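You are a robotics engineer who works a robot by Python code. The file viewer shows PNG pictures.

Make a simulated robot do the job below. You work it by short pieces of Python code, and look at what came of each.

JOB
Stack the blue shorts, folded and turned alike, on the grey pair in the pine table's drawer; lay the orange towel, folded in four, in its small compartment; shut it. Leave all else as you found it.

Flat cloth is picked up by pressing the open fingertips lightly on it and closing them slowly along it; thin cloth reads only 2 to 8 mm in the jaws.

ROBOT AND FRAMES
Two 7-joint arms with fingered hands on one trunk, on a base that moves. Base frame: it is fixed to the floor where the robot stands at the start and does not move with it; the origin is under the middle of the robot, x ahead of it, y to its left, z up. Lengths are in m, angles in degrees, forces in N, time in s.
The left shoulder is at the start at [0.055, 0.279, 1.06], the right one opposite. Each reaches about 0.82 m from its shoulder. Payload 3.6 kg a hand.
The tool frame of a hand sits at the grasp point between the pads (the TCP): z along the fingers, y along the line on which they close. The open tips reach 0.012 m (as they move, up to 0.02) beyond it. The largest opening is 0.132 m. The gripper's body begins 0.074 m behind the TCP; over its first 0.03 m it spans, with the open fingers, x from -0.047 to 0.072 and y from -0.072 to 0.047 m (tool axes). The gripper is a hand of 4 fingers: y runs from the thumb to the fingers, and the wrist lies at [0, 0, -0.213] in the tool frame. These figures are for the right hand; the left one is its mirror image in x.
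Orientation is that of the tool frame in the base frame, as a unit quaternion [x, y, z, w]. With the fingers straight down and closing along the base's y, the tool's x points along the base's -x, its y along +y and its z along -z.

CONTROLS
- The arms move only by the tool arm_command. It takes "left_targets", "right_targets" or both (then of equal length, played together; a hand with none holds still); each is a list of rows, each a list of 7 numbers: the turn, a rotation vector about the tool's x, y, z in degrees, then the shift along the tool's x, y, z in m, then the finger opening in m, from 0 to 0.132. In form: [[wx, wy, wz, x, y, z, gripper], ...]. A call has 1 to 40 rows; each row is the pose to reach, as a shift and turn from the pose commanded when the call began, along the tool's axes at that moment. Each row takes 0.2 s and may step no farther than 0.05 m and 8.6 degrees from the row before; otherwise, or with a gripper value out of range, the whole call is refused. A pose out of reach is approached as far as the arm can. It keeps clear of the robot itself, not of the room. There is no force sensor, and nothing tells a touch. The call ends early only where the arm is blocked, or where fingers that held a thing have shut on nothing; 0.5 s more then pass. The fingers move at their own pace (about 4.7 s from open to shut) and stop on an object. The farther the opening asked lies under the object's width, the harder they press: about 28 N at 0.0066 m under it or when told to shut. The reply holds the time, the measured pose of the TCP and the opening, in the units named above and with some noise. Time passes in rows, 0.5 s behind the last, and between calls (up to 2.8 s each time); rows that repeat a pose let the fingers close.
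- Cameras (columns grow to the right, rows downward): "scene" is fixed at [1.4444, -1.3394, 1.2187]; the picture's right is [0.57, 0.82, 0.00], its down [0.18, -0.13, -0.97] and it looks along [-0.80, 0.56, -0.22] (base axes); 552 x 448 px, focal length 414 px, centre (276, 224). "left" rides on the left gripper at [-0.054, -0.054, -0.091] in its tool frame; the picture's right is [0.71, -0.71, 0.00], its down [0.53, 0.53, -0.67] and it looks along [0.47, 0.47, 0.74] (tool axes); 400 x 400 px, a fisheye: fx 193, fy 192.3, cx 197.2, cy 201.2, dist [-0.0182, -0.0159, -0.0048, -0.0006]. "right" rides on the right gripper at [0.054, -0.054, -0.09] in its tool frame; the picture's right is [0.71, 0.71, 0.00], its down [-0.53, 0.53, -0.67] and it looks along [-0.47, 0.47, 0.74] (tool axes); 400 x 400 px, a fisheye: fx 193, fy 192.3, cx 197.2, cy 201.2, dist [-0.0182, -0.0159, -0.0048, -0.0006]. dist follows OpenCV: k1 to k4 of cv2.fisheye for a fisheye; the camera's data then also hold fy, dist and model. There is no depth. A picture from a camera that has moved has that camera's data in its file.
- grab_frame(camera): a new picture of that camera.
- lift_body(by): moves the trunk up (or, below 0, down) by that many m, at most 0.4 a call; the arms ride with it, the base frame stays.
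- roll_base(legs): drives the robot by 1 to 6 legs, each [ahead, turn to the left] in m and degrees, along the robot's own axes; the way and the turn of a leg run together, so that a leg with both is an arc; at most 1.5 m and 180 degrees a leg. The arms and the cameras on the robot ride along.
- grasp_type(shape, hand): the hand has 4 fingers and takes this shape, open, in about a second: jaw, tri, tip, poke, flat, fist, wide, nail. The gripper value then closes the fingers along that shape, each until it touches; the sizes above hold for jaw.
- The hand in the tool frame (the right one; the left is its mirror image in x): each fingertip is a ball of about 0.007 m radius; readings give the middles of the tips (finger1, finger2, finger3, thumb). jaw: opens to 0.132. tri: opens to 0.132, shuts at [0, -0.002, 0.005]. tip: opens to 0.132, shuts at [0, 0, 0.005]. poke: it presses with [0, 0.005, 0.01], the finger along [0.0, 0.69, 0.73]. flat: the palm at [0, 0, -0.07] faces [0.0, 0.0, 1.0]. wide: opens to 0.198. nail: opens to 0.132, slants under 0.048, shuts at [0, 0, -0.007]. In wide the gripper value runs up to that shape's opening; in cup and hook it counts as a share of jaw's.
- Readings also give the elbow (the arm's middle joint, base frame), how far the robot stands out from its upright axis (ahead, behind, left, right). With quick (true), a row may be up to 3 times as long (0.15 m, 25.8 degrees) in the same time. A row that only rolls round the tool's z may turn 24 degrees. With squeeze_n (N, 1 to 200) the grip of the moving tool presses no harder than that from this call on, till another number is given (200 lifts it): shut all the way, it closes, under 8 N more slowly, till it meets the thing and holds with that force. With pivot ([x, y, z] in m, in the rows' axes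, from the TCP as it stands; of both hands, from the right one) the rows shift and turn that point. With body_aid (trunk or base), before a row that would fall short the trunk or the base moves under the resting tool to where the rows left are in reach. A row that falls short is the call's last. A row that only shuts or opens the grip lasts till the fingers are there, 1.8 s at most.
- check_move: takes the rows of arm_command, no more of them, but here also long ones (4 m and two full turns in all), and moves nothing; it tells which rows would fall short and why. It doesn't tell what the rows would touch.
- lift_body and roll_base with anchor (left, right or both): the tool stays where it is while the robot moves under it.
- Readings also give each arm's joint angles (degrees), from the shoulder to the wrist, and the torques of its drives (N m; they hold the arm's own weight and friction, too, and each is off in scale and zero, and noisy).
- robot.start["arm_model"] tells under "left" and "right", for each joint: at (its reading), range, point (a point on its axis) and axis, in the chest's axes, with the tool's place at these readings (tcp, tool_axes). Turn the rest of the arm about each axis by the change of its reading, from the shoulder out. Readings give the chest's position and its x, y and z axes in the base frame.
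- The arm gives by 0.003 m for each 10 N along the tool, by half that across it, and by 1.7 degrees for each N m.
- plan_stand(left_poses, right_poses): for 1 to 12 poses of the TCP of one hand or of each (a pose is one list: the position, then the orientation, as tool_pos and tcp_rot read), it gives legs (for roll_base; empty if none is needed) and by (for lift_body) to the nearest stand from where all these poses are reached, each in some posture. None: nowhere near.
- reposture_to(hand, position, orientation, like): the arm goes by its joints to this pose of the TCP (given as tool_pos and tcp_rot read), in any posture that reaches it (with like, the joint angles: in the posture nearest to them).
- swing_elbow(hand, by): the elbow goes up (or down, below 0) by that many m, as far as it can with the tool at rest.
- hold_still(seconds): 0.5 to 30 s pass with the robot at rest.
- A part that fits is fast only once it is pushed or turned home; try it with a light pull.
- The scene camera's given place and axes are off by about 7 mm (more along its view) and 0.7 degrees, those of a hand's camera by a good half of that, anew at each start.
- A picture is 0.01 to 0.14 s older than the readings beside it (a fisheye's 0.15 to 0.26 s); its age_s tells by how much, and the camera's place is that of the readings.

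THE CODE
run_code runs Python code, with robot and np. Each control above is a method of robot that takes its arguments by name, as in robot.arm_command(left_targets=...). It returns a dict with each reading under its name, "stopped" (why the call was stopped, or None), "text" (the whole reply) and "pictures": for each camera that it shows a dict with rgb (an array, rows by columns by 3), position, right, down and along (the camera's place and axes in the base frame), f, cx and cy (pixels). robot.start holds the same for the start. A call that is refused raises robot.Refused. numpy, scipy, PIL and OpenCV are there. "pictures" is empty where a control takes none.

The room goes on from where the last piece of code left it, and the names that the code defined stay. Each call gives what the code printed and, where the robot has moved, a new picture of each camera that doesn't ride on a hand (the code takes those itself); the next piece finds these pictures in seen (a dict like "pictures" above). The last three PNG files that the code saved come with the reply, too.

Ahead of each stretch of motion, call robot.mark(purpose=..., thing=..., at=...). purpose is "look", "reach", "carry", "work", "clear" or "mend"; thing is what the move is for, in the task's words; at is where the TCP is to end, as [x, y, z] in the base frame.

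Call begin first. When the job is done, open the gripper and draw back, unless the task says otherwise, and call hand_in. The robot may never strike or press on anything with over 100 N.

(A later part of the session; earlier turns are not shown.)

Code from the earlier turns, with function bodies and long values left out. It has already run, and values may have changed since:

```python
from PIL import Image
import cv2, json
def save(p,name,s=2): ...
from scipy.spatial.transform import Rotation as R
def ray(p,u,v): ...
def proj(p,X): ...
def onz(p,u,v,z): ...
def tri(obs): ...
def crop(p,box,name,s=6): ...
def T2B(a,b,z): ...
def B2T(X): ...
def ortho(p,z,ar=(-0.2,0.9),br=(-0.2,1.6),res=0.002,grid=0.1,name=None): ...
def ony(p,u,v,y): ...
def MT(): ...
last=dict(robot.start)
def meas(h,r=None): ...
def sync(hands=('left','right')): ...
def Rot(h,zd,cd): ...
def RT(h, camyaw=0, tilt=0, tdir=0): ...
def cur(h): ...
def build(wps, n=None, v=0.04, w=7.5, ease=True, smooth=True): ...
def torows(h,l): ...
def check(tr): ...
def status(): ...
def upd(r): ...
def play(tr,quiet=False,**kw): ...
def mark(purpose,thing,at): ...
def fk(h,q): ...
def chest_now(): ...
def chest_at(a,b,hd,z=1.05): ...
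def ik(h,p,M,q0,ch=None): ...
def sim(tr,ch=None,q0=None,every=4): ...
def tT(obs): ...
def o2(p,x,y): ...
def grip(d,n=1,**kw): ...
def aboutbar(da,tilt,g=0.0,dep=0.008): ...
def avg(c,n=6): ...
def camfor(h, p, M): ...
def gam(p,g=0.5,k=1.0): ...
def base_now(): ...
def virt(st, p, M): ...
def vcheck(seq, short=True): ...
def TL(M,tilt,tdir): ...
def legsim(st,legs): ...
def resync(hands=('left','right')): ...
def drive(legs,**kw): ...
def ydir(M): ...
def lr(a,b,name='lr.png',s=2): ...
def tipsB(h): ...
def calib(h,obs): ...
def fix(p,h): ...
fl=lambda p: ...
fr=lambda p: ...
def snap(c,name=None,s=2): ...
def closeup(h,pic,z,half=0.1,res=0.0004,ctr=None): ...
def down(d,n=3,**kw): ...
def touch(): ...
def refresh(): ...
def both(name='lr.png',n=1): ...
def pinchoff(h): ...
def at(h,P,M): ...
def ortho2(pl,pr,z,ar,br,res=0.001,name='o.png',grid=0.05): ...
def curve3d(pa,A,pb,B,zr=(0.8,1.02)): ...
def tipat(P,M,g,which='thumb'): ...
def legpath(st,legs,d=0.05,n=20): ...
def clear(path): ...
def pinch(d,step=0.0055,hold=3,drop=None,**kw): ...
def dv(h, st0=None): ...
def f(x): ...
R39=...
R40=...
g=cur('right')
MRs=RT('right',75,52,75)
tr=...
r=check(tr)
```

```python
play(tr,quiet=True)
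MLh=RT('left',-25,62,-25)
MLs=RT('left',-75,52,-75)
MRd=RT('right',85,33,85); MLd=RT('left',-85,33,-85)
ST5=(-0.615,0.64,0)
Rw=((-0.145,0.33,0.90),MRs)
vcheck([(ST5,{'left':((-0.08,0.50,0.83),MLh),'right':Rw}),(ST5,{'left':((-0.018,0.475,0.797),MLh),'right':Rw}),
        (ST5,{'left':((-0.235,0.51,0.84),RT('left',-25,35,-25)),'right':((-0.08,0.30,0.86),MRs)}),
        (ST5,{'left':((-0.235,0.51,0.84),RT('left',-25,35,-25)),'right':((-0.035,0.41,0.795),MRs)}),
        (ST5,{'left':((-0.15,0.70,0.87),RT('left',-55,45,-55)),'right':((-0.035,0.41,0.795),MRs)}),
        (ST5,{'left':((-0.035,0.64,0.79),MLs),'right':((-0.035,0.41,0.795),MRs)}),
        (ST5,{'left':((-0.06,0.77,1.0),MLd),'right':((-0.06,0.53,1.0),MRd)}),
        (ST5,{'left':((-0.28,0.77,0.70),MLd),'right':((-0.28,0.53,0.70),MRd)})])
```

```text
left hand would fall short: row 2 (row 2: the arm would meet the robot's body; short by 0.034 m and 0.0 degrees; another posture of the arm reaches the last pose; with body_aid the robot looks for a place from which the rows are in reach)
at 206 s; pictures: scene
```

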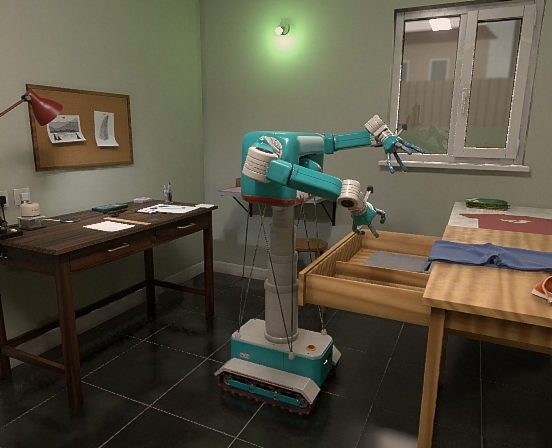

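```python
for st,yaw,tl,bb in [((-0.615,0.64,0),-40,70,0.49),((-0.62,0.64,-6),-30,70,0.48),((-0.62,0.64,-8),-25,72,0.48),((-0.62,0.64,-8),-15,72,0.48)]:
    MLh=RT('left',yaw,tl,yaw); print(st,yaw,tl)
    Rw=virt(tuple(base_now()),cur('right')[0],cur('right')[1])
    b=base_now(); Z=R.from_euler('z',st[2]-b[2],degrees=True).as_matrix(); Rw=(Z@(cur('right')[0]-[b[0],b[1],0])+[st[0],st[1],0],Z@cur('right')[1])
    vcheck([(st,{'left':(np.array((-0.018,bb,0.797))-0.07*MLh[:,2],MLh),'right':Rw}),(st,{'left':((-0.018,bb,0.797),MLh),'right':Rw}),
        (st,{'left':((-0.235,bb+0.03,0.84),RT('left',yaw,45,yaw)),'right':((-0.08,0.30,0.86),MRs)}),
        (st,{'left':((-0.235,bb+0.03,0.84),RT('left',yaw,45,yaw)),'right':((-0.035,0.41,0.795),MRs)}),
        (st,{'left':((-0.15,0.70,0.87),RT('left',-55,45,-55)),'right':((-0.035,0.41,0.795),MRs)}),
        (st,{'left':((-0.035,0.64,0.79),MLs),'right':((-0.035,0.41,0.795),MRs)}),
        (st,{'left':((-0.06,0.77,1.0),MLd),'right':((-0.06,0.53,1.0),MRd)}),
        (st,{'left':((-0.28,0.77,0.70),MLd),'right':((-0.28,0.53,0.70),MRd)})])
```

```text
(-0.615, 0.64, 0) -40 70
left hand would fall short: row 1, 2, 3 (row 1: joint 5 at its end (1 is at the shoulder); short by 0.133 m and 13.0 degrees; another posture of the arm reaches the last pose; with body_aid the robot looks for a place from which the rows are in reach)
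(-0.62, 0.64, -6) -30 70
left hand would fall short: row 1, 2, 3, 7, 8 (row 1: joint 5 at its end (1 is at the shoulder); short by 0.108 m and 7.0 degrees; another posture of the arm reaches the last pose; with body_aid the robot looks for a place from which the rows are in reach)
(-0.62, 0.64, -8) -25 72
left hand would fall short: row 1, 2, 3, 7, 8 (row 1: the arm would meet the robot's body; short by 0.049 m and 3.0 degrees; another posture of the arm reaches the last pose; with body_aid the robot looks for a place from which the rows are in reach)
(-0.62, 0.64, -8) -15 72
left hand would fall short: row 2, 7, 8 (row 2: the arm would meet the robot's body; short by 0.034 m and 0.0 degrees; another posture of the arm reaches the last pose; with body_aid the robot looks for a place from which the rows are in reach)
at 206 s; pictures: scene
```

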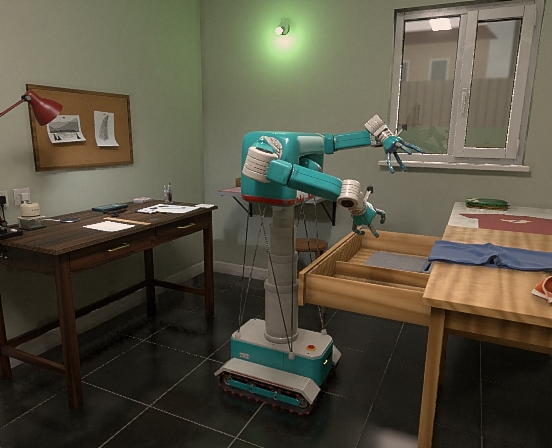

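```python
def vc(st,seq,dz=0):
    return vcheck([(st,{h:(np.array(p)+[0,0,dz],M_) for h,(p,M_) in d.items()}) for d in seq])
for st,dz,yaw,tl,bb in [((-0.62,0.64,0),0.085,-25,60,0.49),((-0.62,0.64,0),0.085,-35,60,0.49),((-0.62,0.64,0),0.14,-35,65,0.49),((-0.62,0.64,-5),0.085,-25,60,0.48),((-0.62,0.64,-5),0.14,-25,65,0.48)]:
    MLh=RT('left',yaw,tl,yaw); print(st,dz,yaw,tl)
    b=base_now(); Z=R.from_euler('z',st[2]-b[2],degrees=True).as_matrix(); Rw=(Z@(cur('right')[0]-[b[0],b[1],dz])+[st[0],st[1],0],Z@cur('right')[1])
    vc(st,[{'left':(np.array((-0.018,bb,0.797))-0.06*MLh[:,2],MLh),'right':Rw},{'left':((-0.018,bb,0.797),MLh),'right':Rw},
        {'left':((-0.235,bb+0.03,0.84),RT('left',yaw,30,yaw)),'right':((-0.08,0.30,0.86),MRs)},
        {'left':((-0.235,bb+0.03,0.84),RT('left',yaw,30,yaw)),'right':((-0.035,0.41,0.795),MRs)},
        {'left':((-0.15,0.70,0.87),RT('left',-55,45,-55)),'right':((-0.035,0.41,0.795),MRs)},
        {'left':((-0.035,0.64,0.79),MLs),'right':((-0.035,0.41,0.795),MRs)},
        {'left':((-0.06,0.77,1.0),MLd),'right':((-0.06,0.53,1.0),MRd)},
        {'left':((-0.28,0.77,0.70),MLd),'right':((-0.28,0.53,0.70),MRd)}],dz)
```

```text
(-0.62, 0.64, 0) 0.085 -25 60
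every row is in reach
(-0.62, 0.64, 0) 0.085 -35 60
every row is in reach
(-0.62, 0.64, 0) 0.14 -35 65
every row is in reach
(-0.62, 0.64, -5) 0.085 -25 60
every row is in reach
(-0.62, 0.64, -5) 0.14 -25 65
every row is in reach
at 206 s; pictures: scene
```

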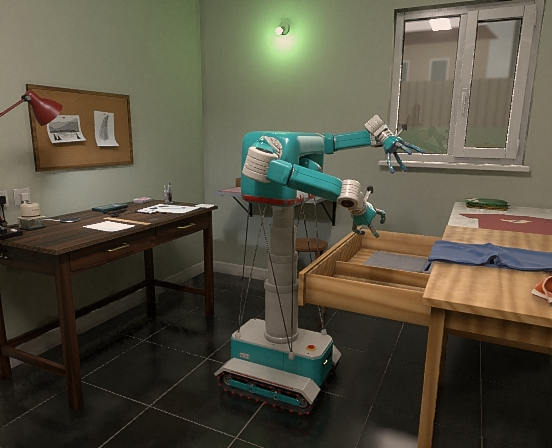

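```python
mark('reach','blue shorts',(-0.018,0.485,0.797))
r=robot.lift_body(by=-0.085,anchor='right'); upd(r); resync()
drive([(0.075,0)])
MLh=RT('left',-22,62,-22); Gh=np.array([-0.02,0.485,0.794])
tr=build({'left':[(Gh-0.055*MLh[:,2]+[0,0,-0.005],MLh,0.08)]},v=0.035)
sim(tr,every=3); r=check(tr)
if 'fall short' not in r['text']:
    play(tr)
    L44,R44=both(n=2)
```

```text
left T [-0.0951  0.6995  1.0208] err [0. 0. 0.] rerr 0.0 gap 0.1313 q [86.5, 43.9, -52.9, 115.8, -126.0, 87.3, 20.3] elb [-0.2696  1.0294  1.081 ]
right T [-0.1452  0.3401  0.9007] err [0. 0. 0.] rerr 0.0 gap 0.0594 q [55.9, 88.1, -57.4, 103.1, -39.3, 50.3, -113.4] elb [-0.4515  0.0673  1.0799]
base [-0.6189  0.6389] hd -0.1 chest [-0.6024  0.6384  1.0513] t 209.1
left 0 [-0.094  0.69   1.011] [  86.   42.  -54.  115. -129.   86.   21.] e 0.0 0.0 elb [-0.27  1.02  1.07]
left 3 [-0.084  0.624  0.942] [  82.   31.  -64.  110. -146.   82.   27.] e 0.0 0.0 elb [-0.26  0.97  1.03]
left 6 [-0.073  0.555  0.869] [  78.   18.  -72.   96. -162.   74.   33.] e 0.0 0.0 elb [-0.26  0.91  0.98]
left 9 [-0.065  0.503  0.815] [  91.    8.  -95.   81. -162.   63.   57.] e 0.0 0.0 elb [-0.26  0.84  1.03]
every row is in reach
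left fingertips at the last pose, as now bent (base frame): [[0.542, 0.016, 0.858], [0.494, 0.009, 0.767], [0.51, -0.093, 0.767], [0.558, -0.086, 0.858]]
left T [-0.0646  0.5039  0.8147] err [ 0.0005  0.0008 -0.0001] rerr 0.3 gap 0.082 q [87.9, 8.6, -91.3, 81.5, -163.6, 64.1, 53.0] elb [-0.2605  0.8464  1.0109]
right T [-0.1452  0.3402  0.9002] err [-0.      0.0001 -0.0005] rerr 0.1 gap 0.0594 q [56.0, 88.2, -57.4, 103.1, -39.3, 50.4, -113.4] elb [-0.4526  0.0678  1.08  ]
base [-0.6194  0.6388] hd -0.1 chest [-0.6022  0.6387  1.0509] t 211.5
at 211 s; pictures: scene, lr.png
```

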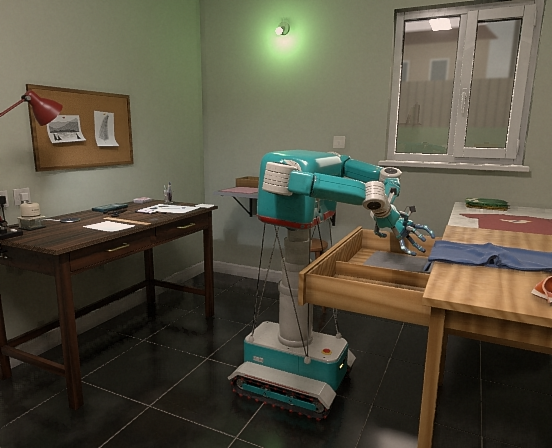

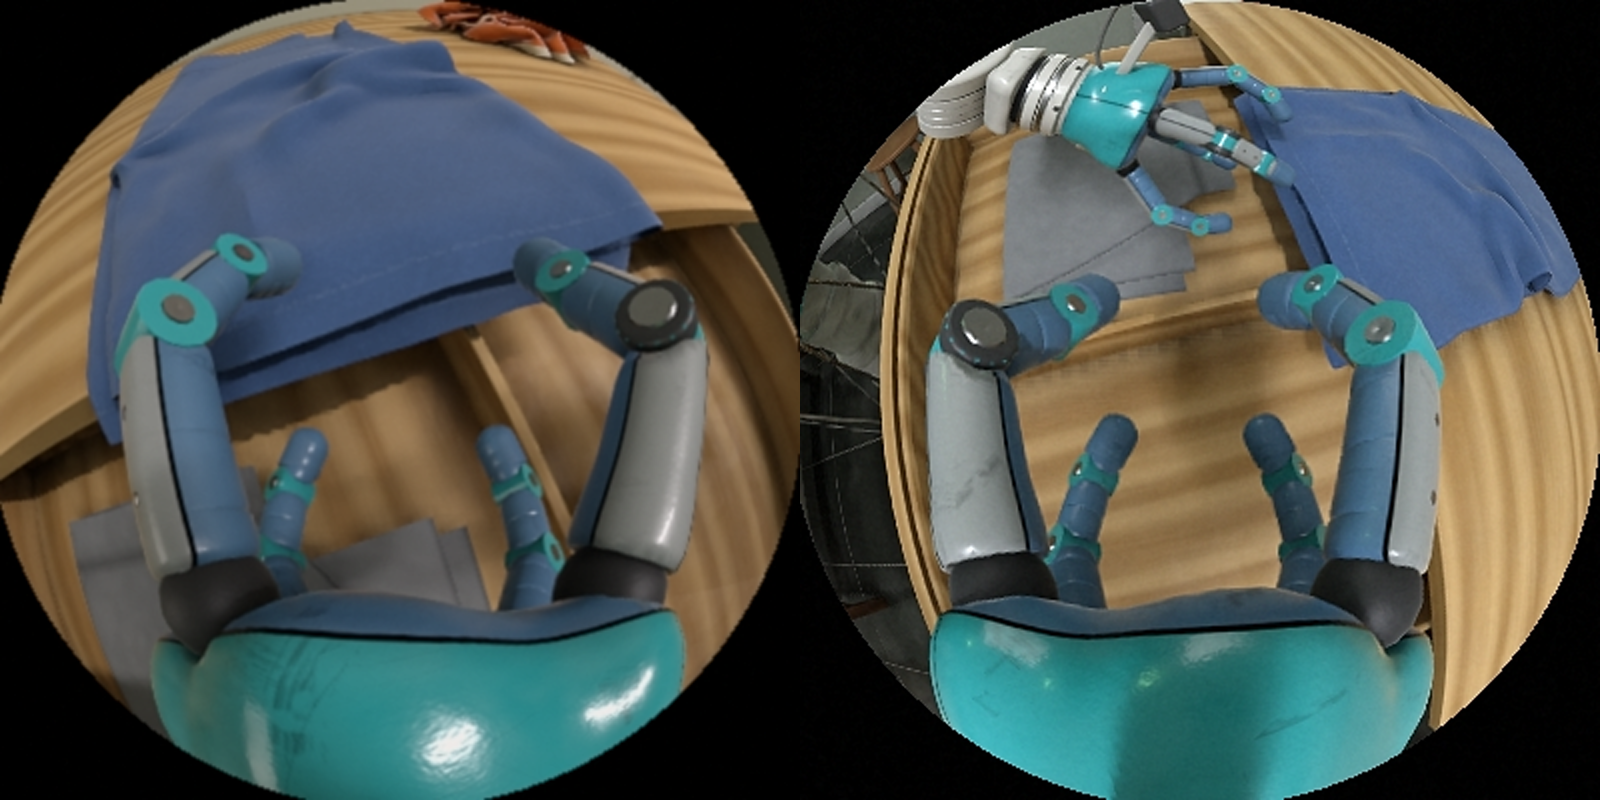

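```python
status()
L45,R45=both(n=3)
S=snap('scene','scene.png')
import inspect
```

```text
left T [-0.0646  0.5039  0.8147] err [ 0.0005  0.0008 -0.0001] rerr 0.3 gap 0.082 q [87.9, 8.6, -91.3, 81.5, -163.6, 64.1, 53.0] elb [-0.2605  0.8464  1.0109]
right T [-0.1452  0.3402  0.9002] err [-0.      0.0001 -0.0005] rerr 0.1 gap 0.0594 q [56.0, 88.2, -57.4, 103.1, -39.3, 50.4, -113.4] elb [-0.4526  0.0678  1.08  ]
base [-0.6194  0.6388] hd -0.1 chest [-0.6022  0.6387  1.0509] t 211.5
at 211 s; pictures: lr.png, scene.png
```

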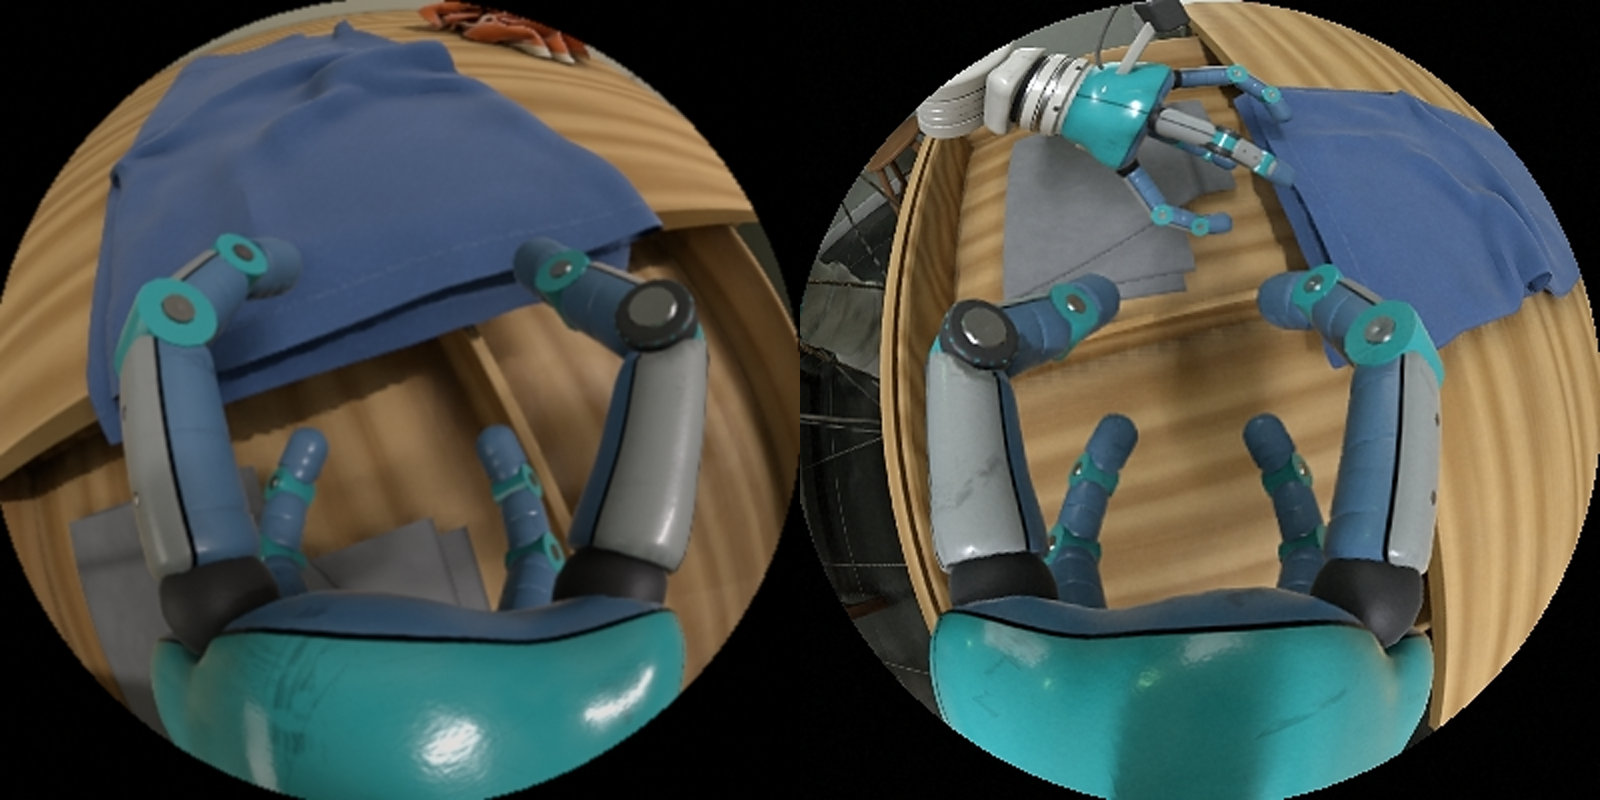

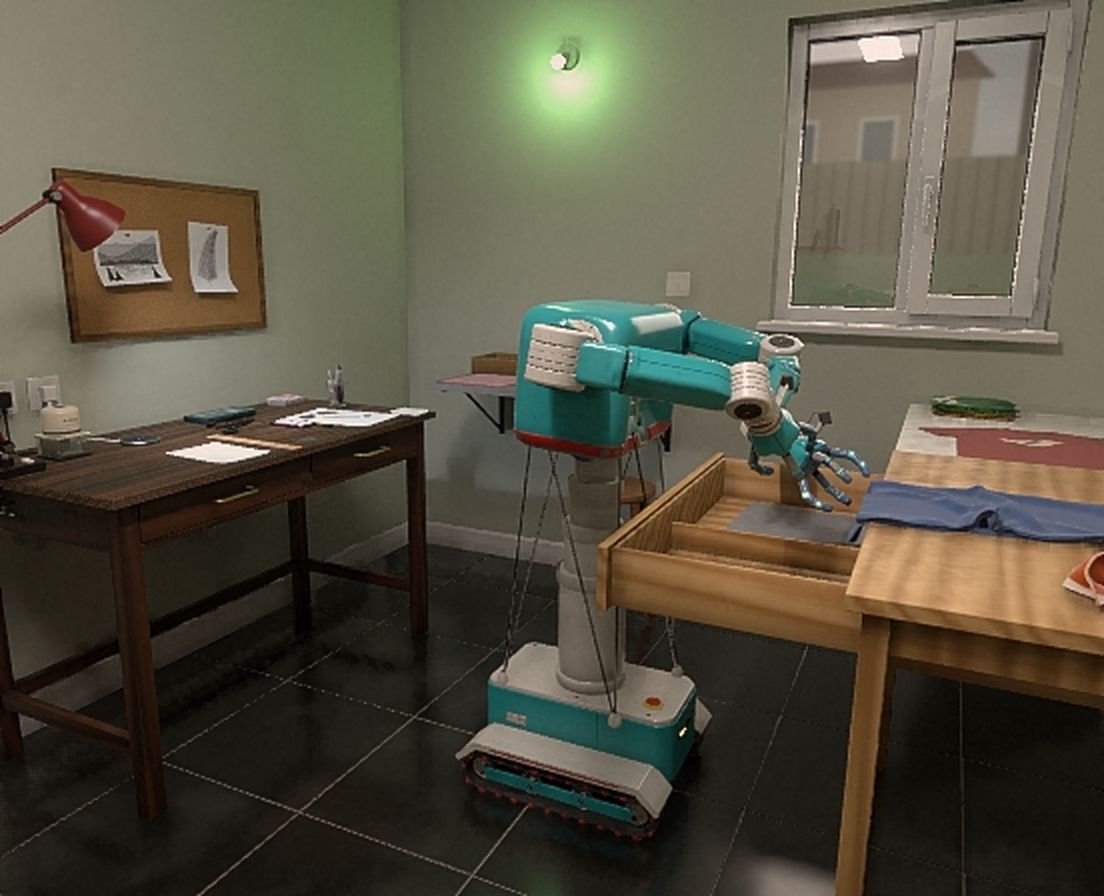

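```python
print(Gh)
mark('reach','blue shorts (hem)',Gh)
tr=build({'left':[(Gh,MLh,0.074)]},v=0.02)
play(tr)
print([np.round(B2T(t),3) for t in tipsB('left')])
L46,R46=both(n=2)
```

```text
[-0.02   0.485  0.794]
left T [-0.0202  0.4851  0.7938] err [-0.0002  0.0001 -0.0002] rerr 0.3 gap 0.0745 q [90.1, 1.7, -96.8, 63.2, -159.8, 51.5, 54.1] elb [-0.2719  0.8091  1.011 ]
right T [-0.1451  0.34    0.9008] err [ 0.0001 -0.0001  0.0001] rerr 0.1 gap 0.0594 q [56.0, 88.2, -57.4, 103.2, -39.3, 50.3, -113.4] elb [-0.4526  0.0678  1.08  ]
base [-0.6194  0.6388] hd -0.1 chest [-0.6021  0.6385  1.0513] t 212.9
[array([0.01 , 0.507, 0.819]), array([-0.018,  0.518,  0.764]), array([-0.042,  0.46 ,  0.764]), array([-0.014,  0.449,  0.818])]
at 213 s; pictures: scene, lr.png
```

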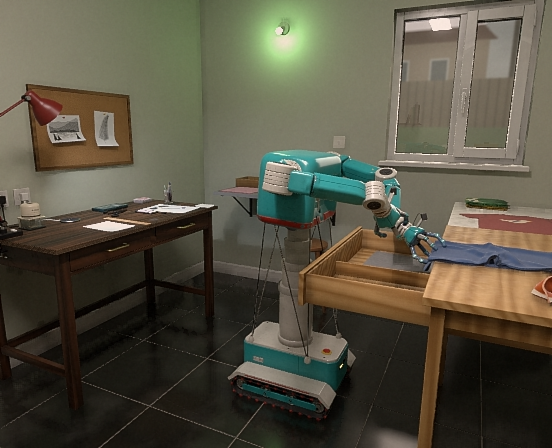

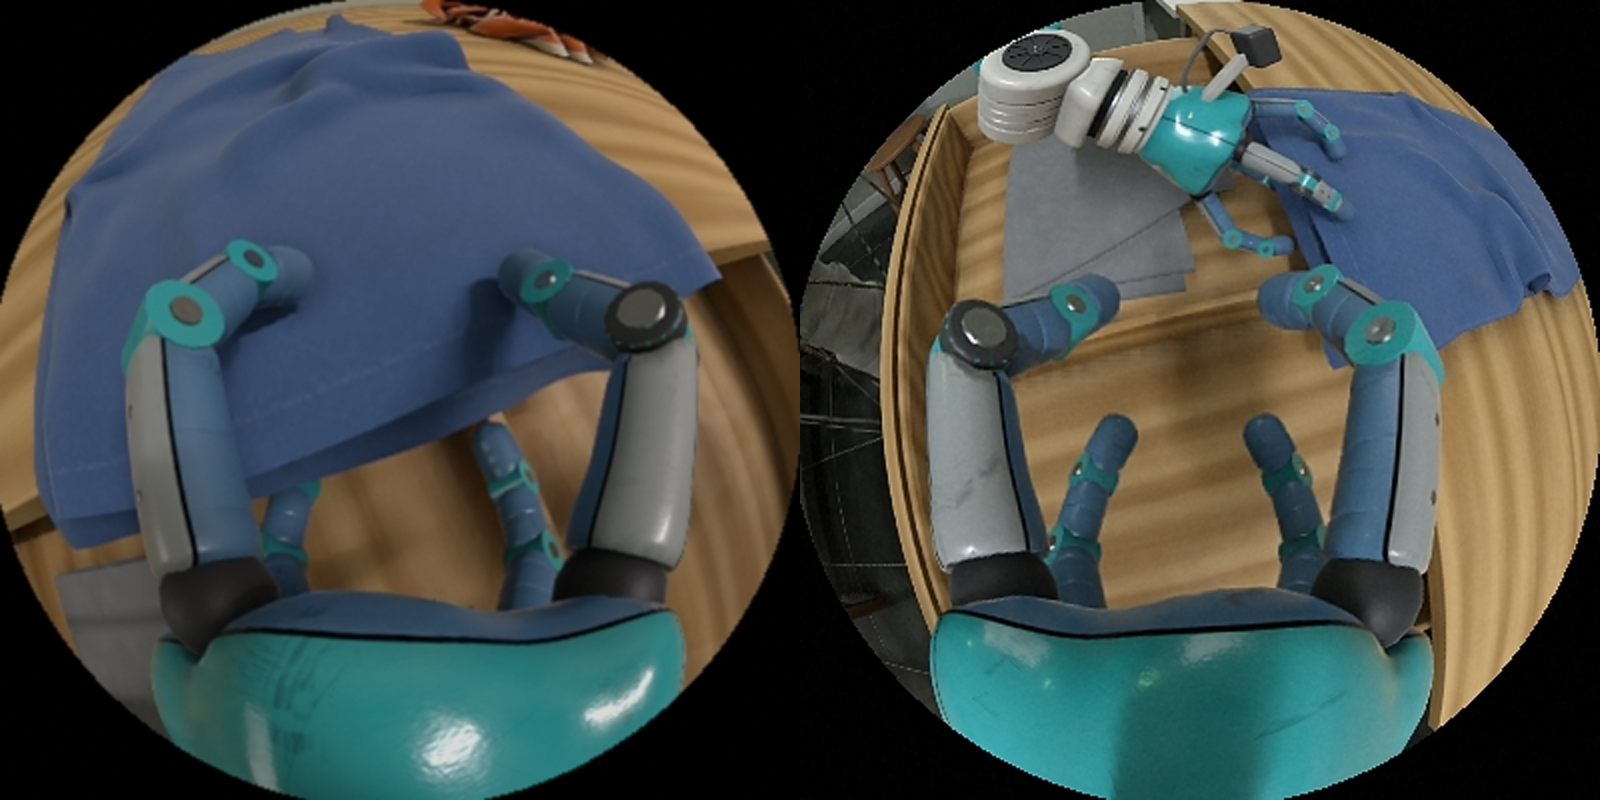

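```python
p0=cur('left')[0]
n=13; l=[]
for i in range(1,n+1):
    f=i/n; g=0.074*(1-f); g=0 if g<0.008 else g
    l.append((p0+np.array([0.005*f**2,0,0.024*f]),MLh,g))
l+=[(l[-1][0],MLh,0)]*2
r=play({'left':l},squeeze_n=25)
print(r['text'])
L47,R47=both(n=2)
```

```text
left T [-0.021   0.4859  0.8027] err [-0.006   0.0009 -0.0153] rerr 3.0 gap 0.0283 q [91.1, 3.3, -95.1, 65.2, -156.7, 51.6, 53.3] elb [-0.2684  0.8152  1.0191]
right T [-0.1441  0.3401  0.9   ] err [ 0.0011  0.0001 -0.0007] rerr 0.2 gap 0.0594 q [56.0, 88.2, -57.4, 103.2, -39.2, 50.3, -113.4] elb [-0.4526  0.0678  1.08  ]
base [-0.6194  0.6388] hd -0.1 chest [-0.6009  0.6385  1.0513] t 216.7
clock: 216.7
left_tool_pos: [0.5676, -0.0324, 0.8027]
left_tcp_rot: [-0.403, 0.766, -0.17, 0.471]
left_finger_gap: 0.0283
left_shape: jaw
left_fingertips: [[-0.0091, 0.0005, -0.0003], [-0.0008, 0.0335, 0.0097], [0.0057, -0.0007, -0.0019], [0.0005, -0.014, 0.0012]]
left_joint angles: [91.1, 3.3, -95.1, 65.2, -156.7, 51.6, 53.3]
left_joint torques: [33.76, 10.45, 13.34, -4.95, -6.47, 0.95, -1.05]
left_elbow: [0.187, 0.1251, 1.0191]
right_tool_pos: [0.5358, -0.2206, 0.9]
right_tcp_rot: [0.775, 0.455, 0.111, -0.425]
right_finger_gap: 0.0594
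right_shape: jaw
right_fingertips: [[0.0358, -0.0003, 0.0052], [-0.0001, 0.0361, 0.0056], [-0.0368, -0.0003, 0.0049], [0.0005, -0.0363, 0.0051]]
right_joint angles: [56.0, 88.2, -57.4, 103.2, -39.2, 50.3, -113.4]
right_joint torques: [11.39, 10.14, 5.13, -0.42, 0.55, -0.24, 0.08]
right_elbow: [0.4089, -0.612, 1.08]
left joints allow a turn about the tool's z of: [40.0, -130.0]
trunk travel left (down, up): [-0.329, 0.347]
robot x, y, heading: [-0.0253, -0.2054, 30.5]
stands out: [0.62, 0.26, 0.35, 0.64]
chest position: [-0.0092, -0.1963, 1.0513]
chest axes: [[0.8588, 0.5063, -0.0781], [-0.5079, 0.8614, 0.0001], [0.0674, 0.0396, 0.9969]]
at 217 s; pictures: scene, lr.png
```

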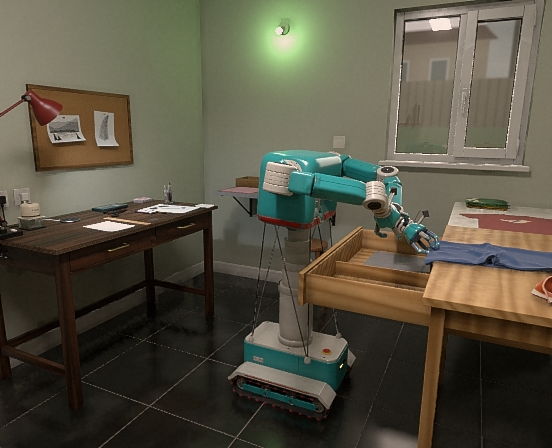

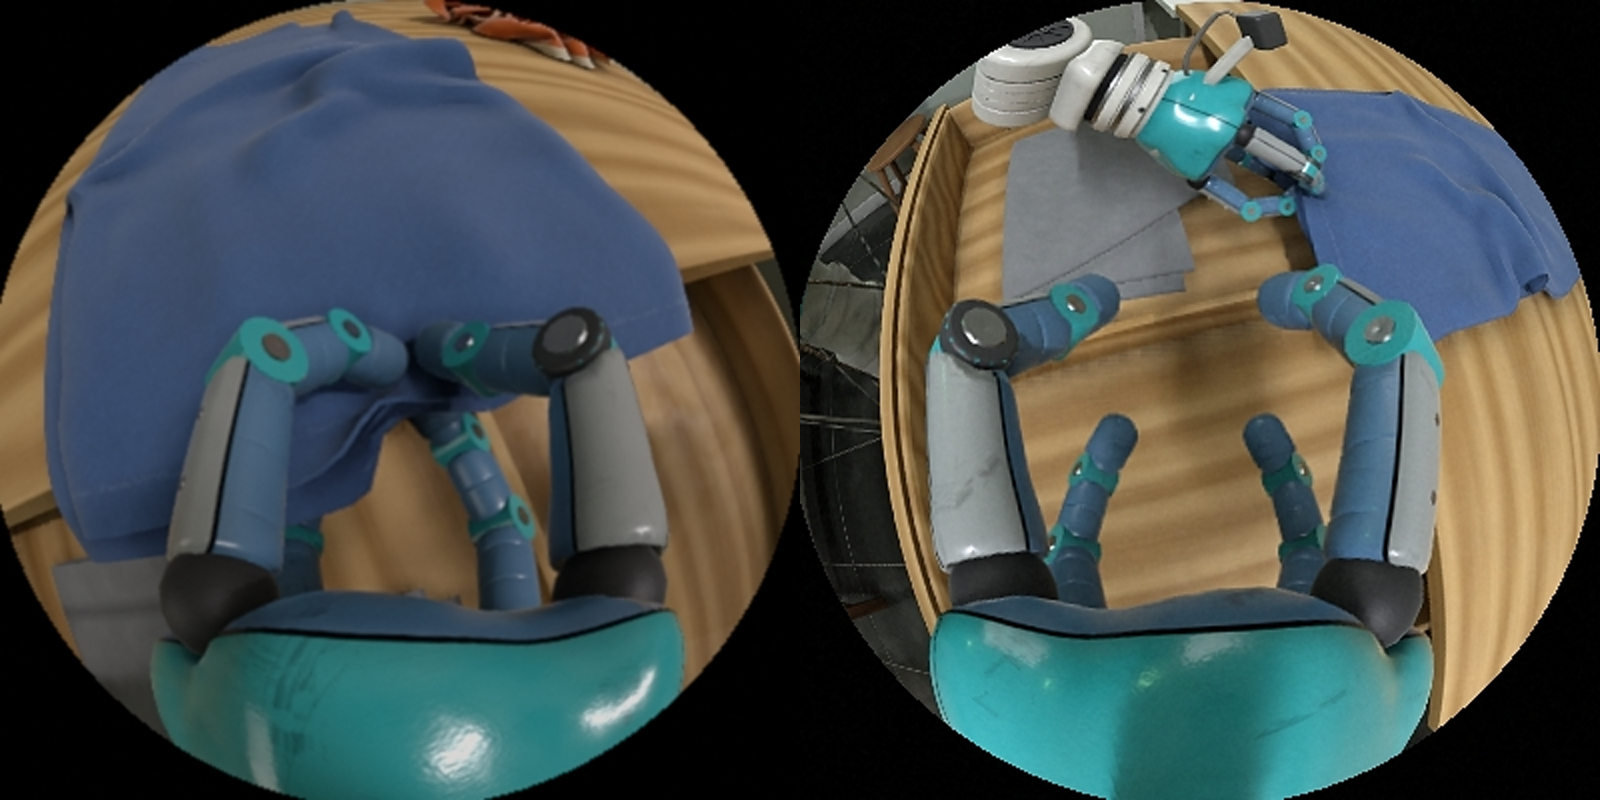

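```python
mark('mend','blue shorts (hem)',(-0.045,0.487,0.81))
l=[(np.array([-0.021,0.486,0.806]),MLh,0),(np.array([-0.028,0.486,0.801]),MLh,0),(np.array([-0.037,0.487,0.802]),MLh,0),(np.array([-0.045,0.487,0.808]),MLh,0),(np.array([-0.047,0.487,0.812]),MLh,0)]
r=play({'left':l})
print(r['left_fingertips'],r['left_joint torques'],r['stopped'])
L47,R47=both(n=2)
```

```text
left T [-0.0458  0.4875  0.811 ] err [ 0.0012  0.0005 -0.001 ] rerr 0.3 gap 0.0203 q [91.5, 4.7, -95.3, 72.8, -159.9, 58.2, 55.1] elb [-0.2655  0.8217  1.0229]
right T [-0.1447  0.3401  0.8999] err [ 0.0005  0.0001 -0.0008] rerr 0.1 gap 0.0594 q [56.0, 88.1, -57.4, 103.1, -39.3, 50.3, -113.4] elb [-0.4526  0.0678  1.08  ]
base [-0.6194  0.6388] hd -0.1 chest [-0.6022  0.6384  1.0513] t 218.8
[[-0.0098, -0.0005, 0.0017], [-0.0001, 0.0134, 0.0037], [0.0071, -0.0005, -0.0002], [-0.0001, -0.0132, 0.0034]] [15.85, 3.05, 6.15, -0.24, -0.51, 0.08, -0.06] None
at 219 s; pictures: scene, lr.png
```

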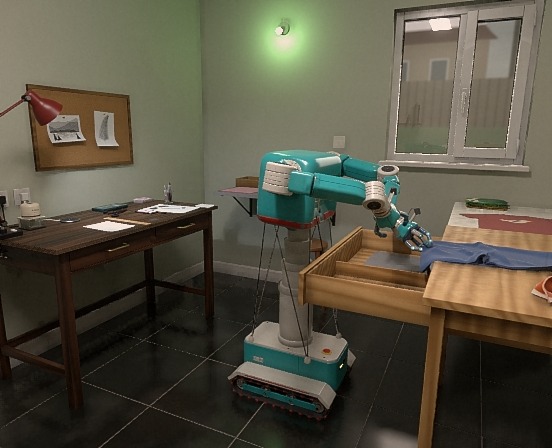

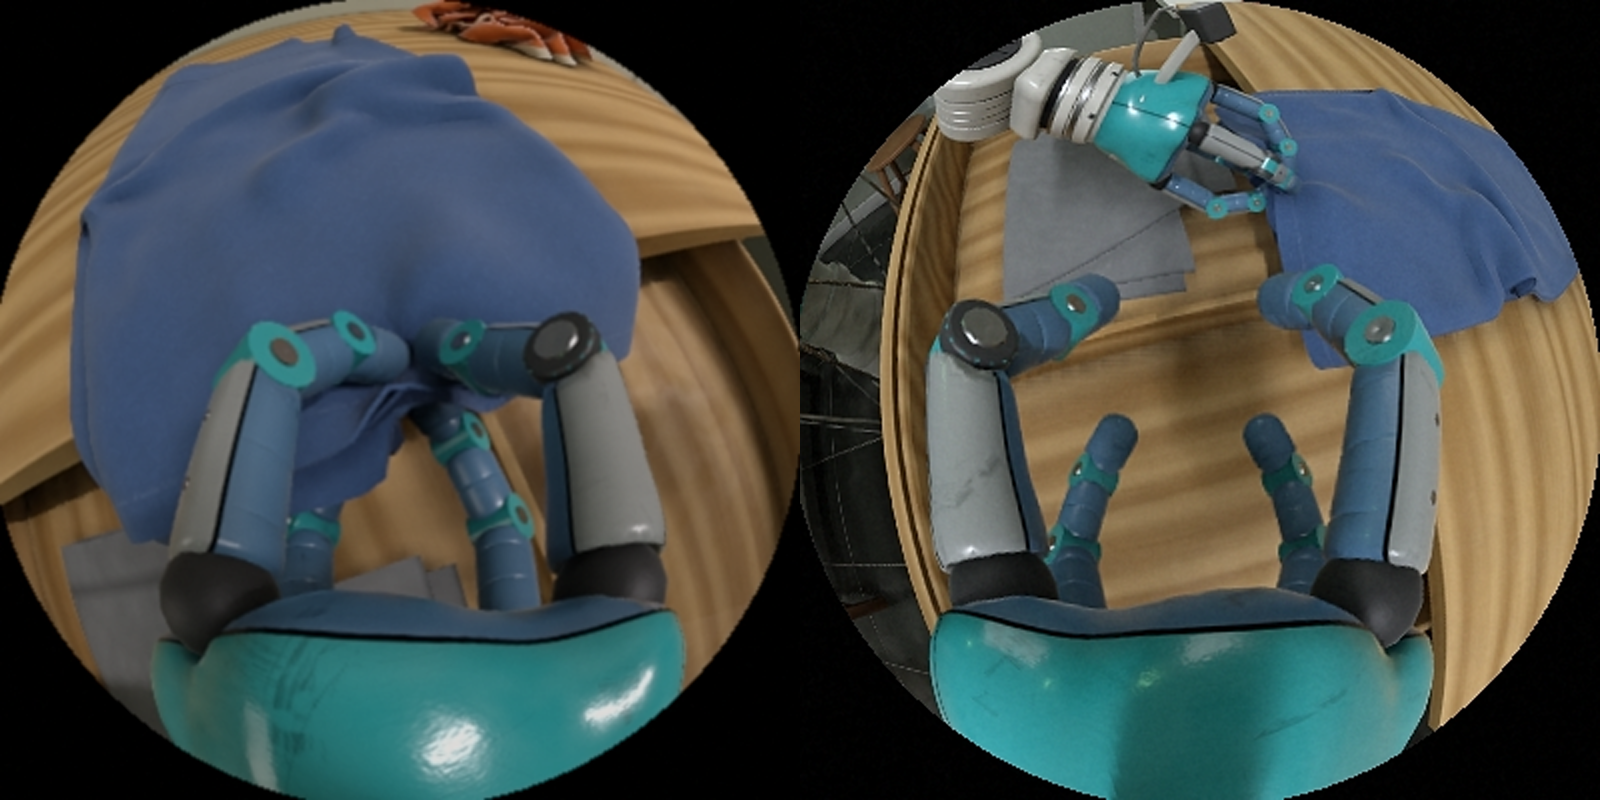

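```python
ML2=RT('left',-25,34,-25)
tr=build({'left':[((-0.12,0.495,0.825),RT('left',-23,50,-23),0),((-0.215,0.505,0.835),ML2,0)]},v=0.025)
check(tr); sim(tr)
mark('work','blue shorts',(-0.215,0.505,0.835))
```

```text
every row is in reach
left fingertips at the last pose, as now bent (base frame): [[0.397, -0.107, 0.837], [0.385, -0.106, 0.826], [0.388, -0.119, 0.832], [0.402, -0.122, 0.837]]
left 0 [-0.056  0.488  0.814] [  92.    5.  -95.   75. -158.   59.   55.] e 0.0 0.0 elb [-0.26  0.82  1.03]
left 4 [-0.142  0.497  0.828] [  97.    9.  -90.   91. -140.   69.   49.] e 0.0 0.0 elb [-0.26  0.83  1.06]
left 8 [-0.215  0.505  0.835] [  99.    9.  -85.   99. -125.   76.   47.] e 0.0 0.0 elb [-0.26  0.83  1.08]
at 219 s; pictures: scene
```

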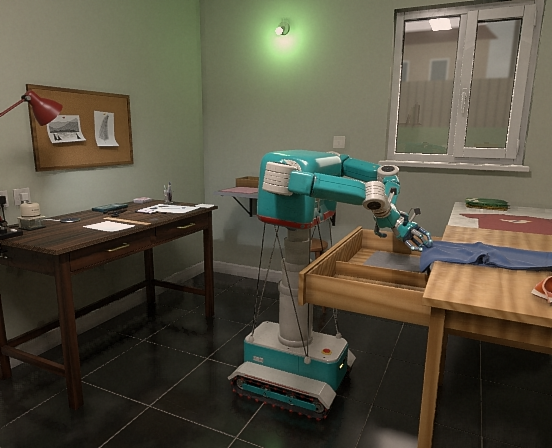

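```python
r=play(tr)
print(r['left_fingertips'],r['stopped'])
L48,R48=both(n=2)
```

```text
left T [-0.2143  0.5049  0.835 ] err [ 0.0007 -0.0001  0.    ] rerr 0.3 gap 0.0173 q [99.7, 9.3, -85.6, 98.8, -124.5, 75.5, 47.9] elb [-0.2598  0.8298  1.08  ]
right T [-0.1448  0.34    0.9   ] err [ 0.0004 -0.     -0.0007] rerr 0.1 gap 0.0594 q [55.9, 88.1, -57.4, 103.1, -39.3, 50.3, -113.5] elb [-0.4525  0.0679  1.0811]
base [-0.6194  0.6388] hd -0.1 chest [-0.6021  0.6382  1.0522] t 221.1
[[-0.0069, 0.0, 0.001], [-0.0004, 0.0128, 0.004], [0.0071, -0.0005, -0.0002], [-0.0002, -0.0121, 0.0034]] None
at 222 s; pictures: scene, lr.png
```

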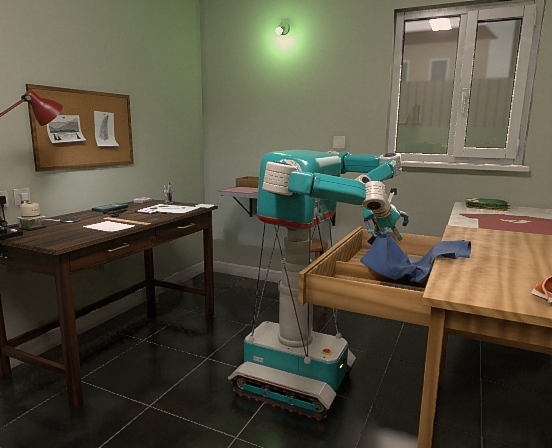

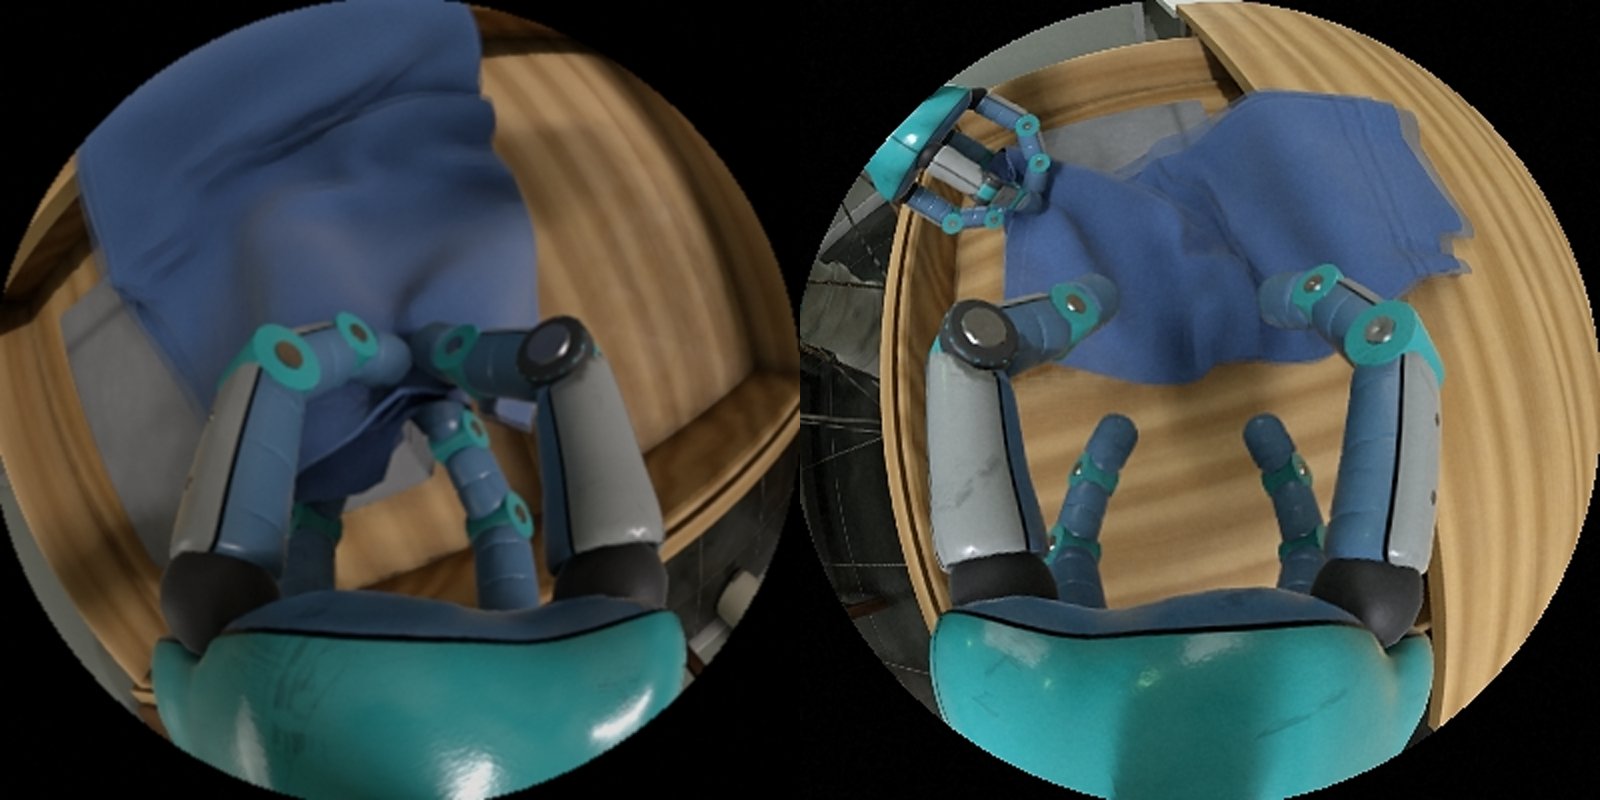

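```python
L49,R49=both(n=3)
S=avg('scene',3)
im=Image.fromarray(S['rgb']).crop((290,170,510,330)).resize((1320,960),Image.LANCZOS); im.save('sc.png')
```

```text
at 226 s; pictures: lr.png, sc.png
```

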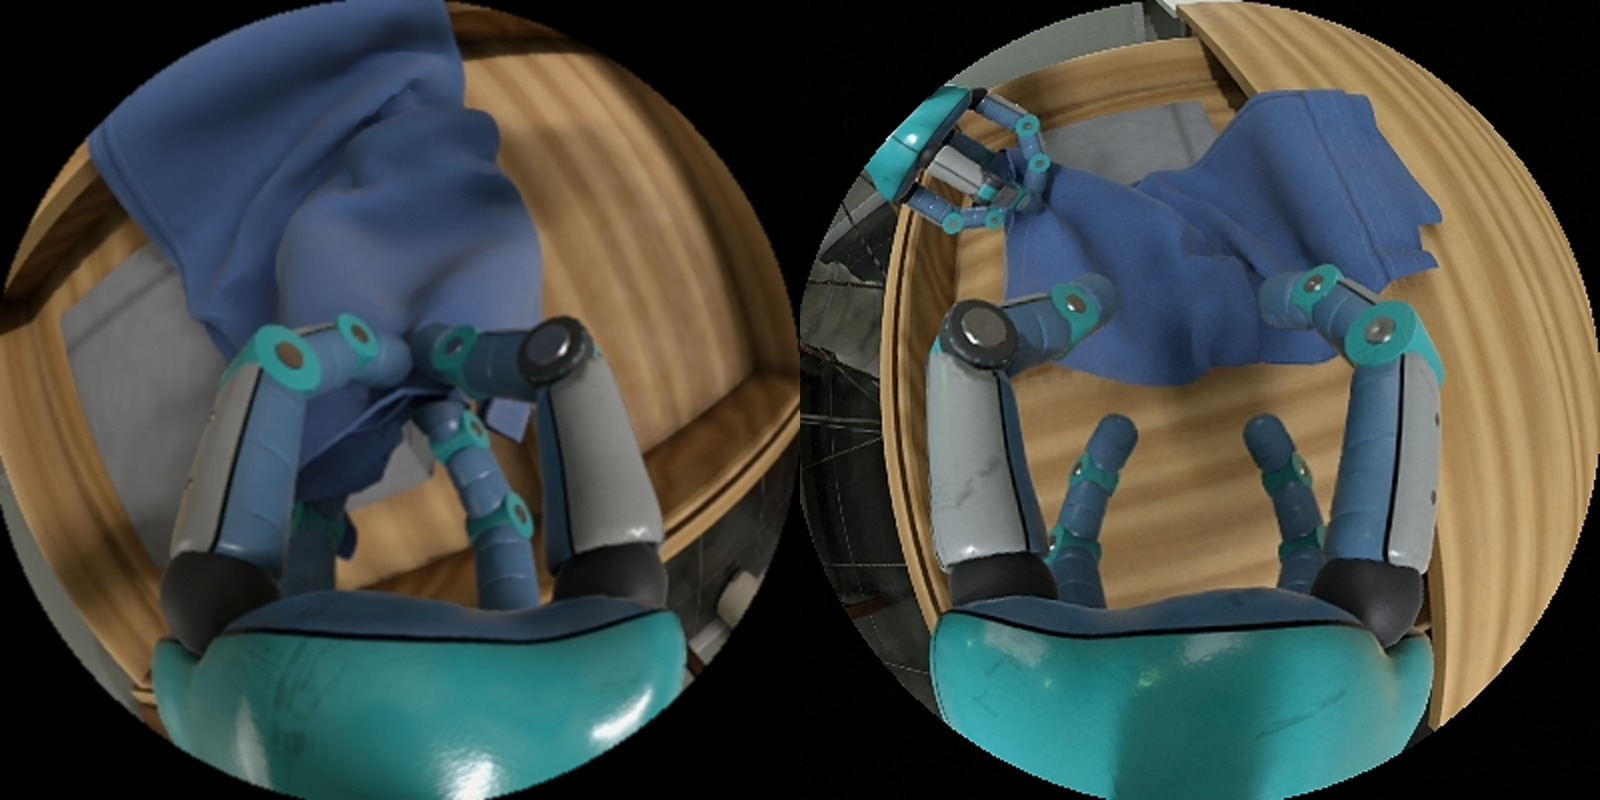

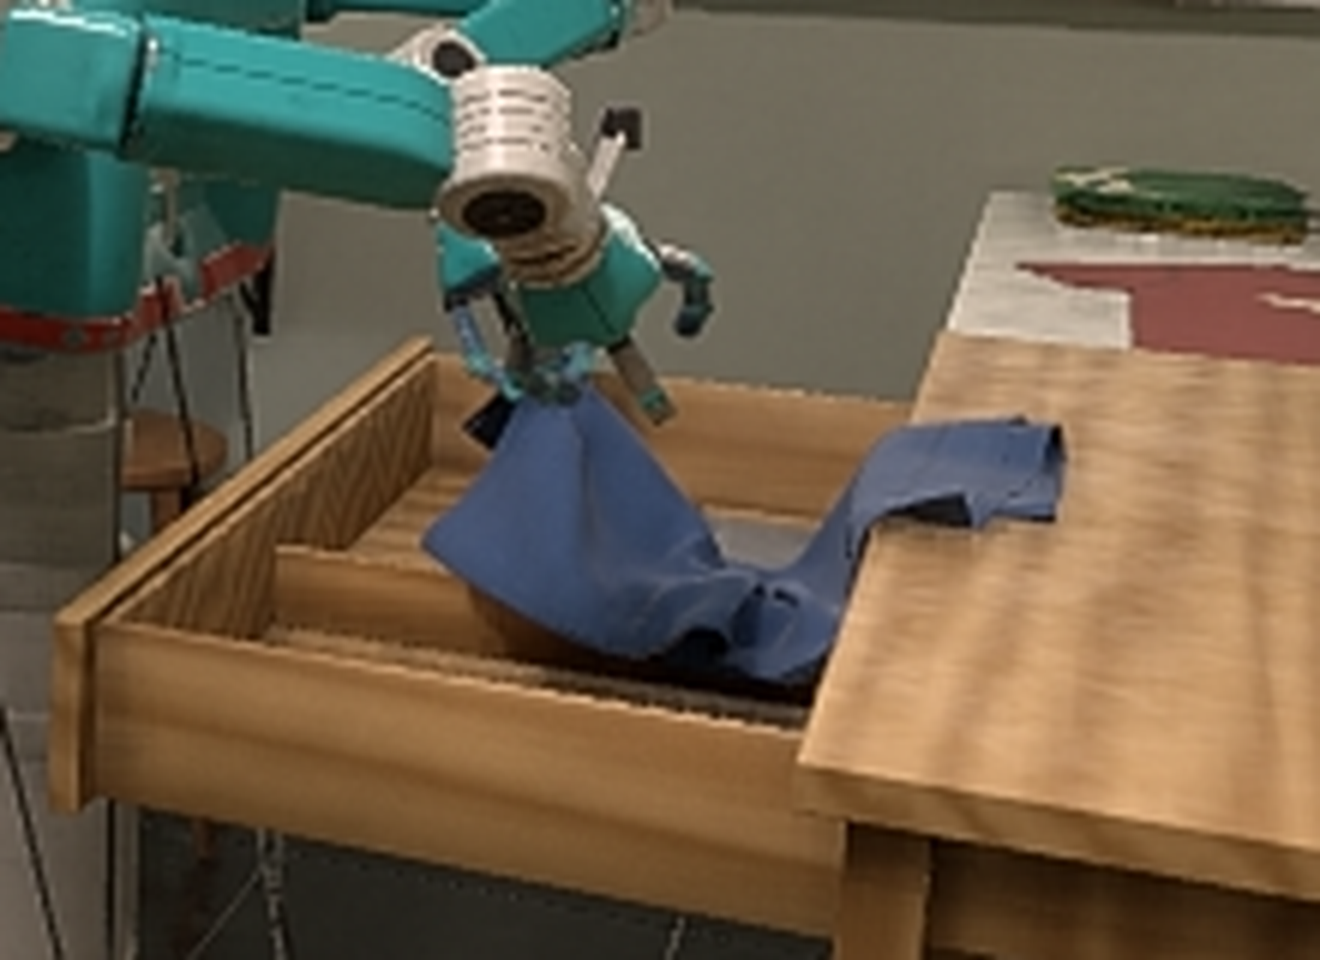

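```python
def zoom(p,box,s,name=None,g=0.7,step=10):
    im=(255*(p.get('f32',p['rgb'].astype(np.float32))/255)**g).clip(0,255).astype(np.uint8)
    x0,y0,x1,y1=box
    im=np.array(Image.fromarray(im).crop(box).resize(((x1-x0)*s,(y1-y0)*s),Image.BICUBIC))
    for x in range((x0//step+1)*step,x1,step):
        X=int((x-x0+.5)*s); cv2.line(im,(X,0),(X,6),(255,255,0),1)
        if x%(2*step)==0: cv2.putText(im,str(x),(X-12,18),0,0.4,(255,255,0),1)
    for y in range((y0//step+1)*step,y1,step):
        Y=int((y-y0+.5)*s); cv2.line(im,(0,Y),(6,Y),(255,255,0),1)
        if y%(2*step)==0: cv2.putText(im,str(y),(8,Y+4),0,0.4,(255,255,0),1)
    if name: Image.fromarray(im).save(name)
    return im
zoom(R49,(80,30,340,210),5,'zr.png'); zoom(L49,(20,0,300,290),4,'zl.png'); zoom(S,(340,215,490,300),9,'zs.png');
```

```text
at 226 s; pictures: zr.png, zl.png, zs.png
```

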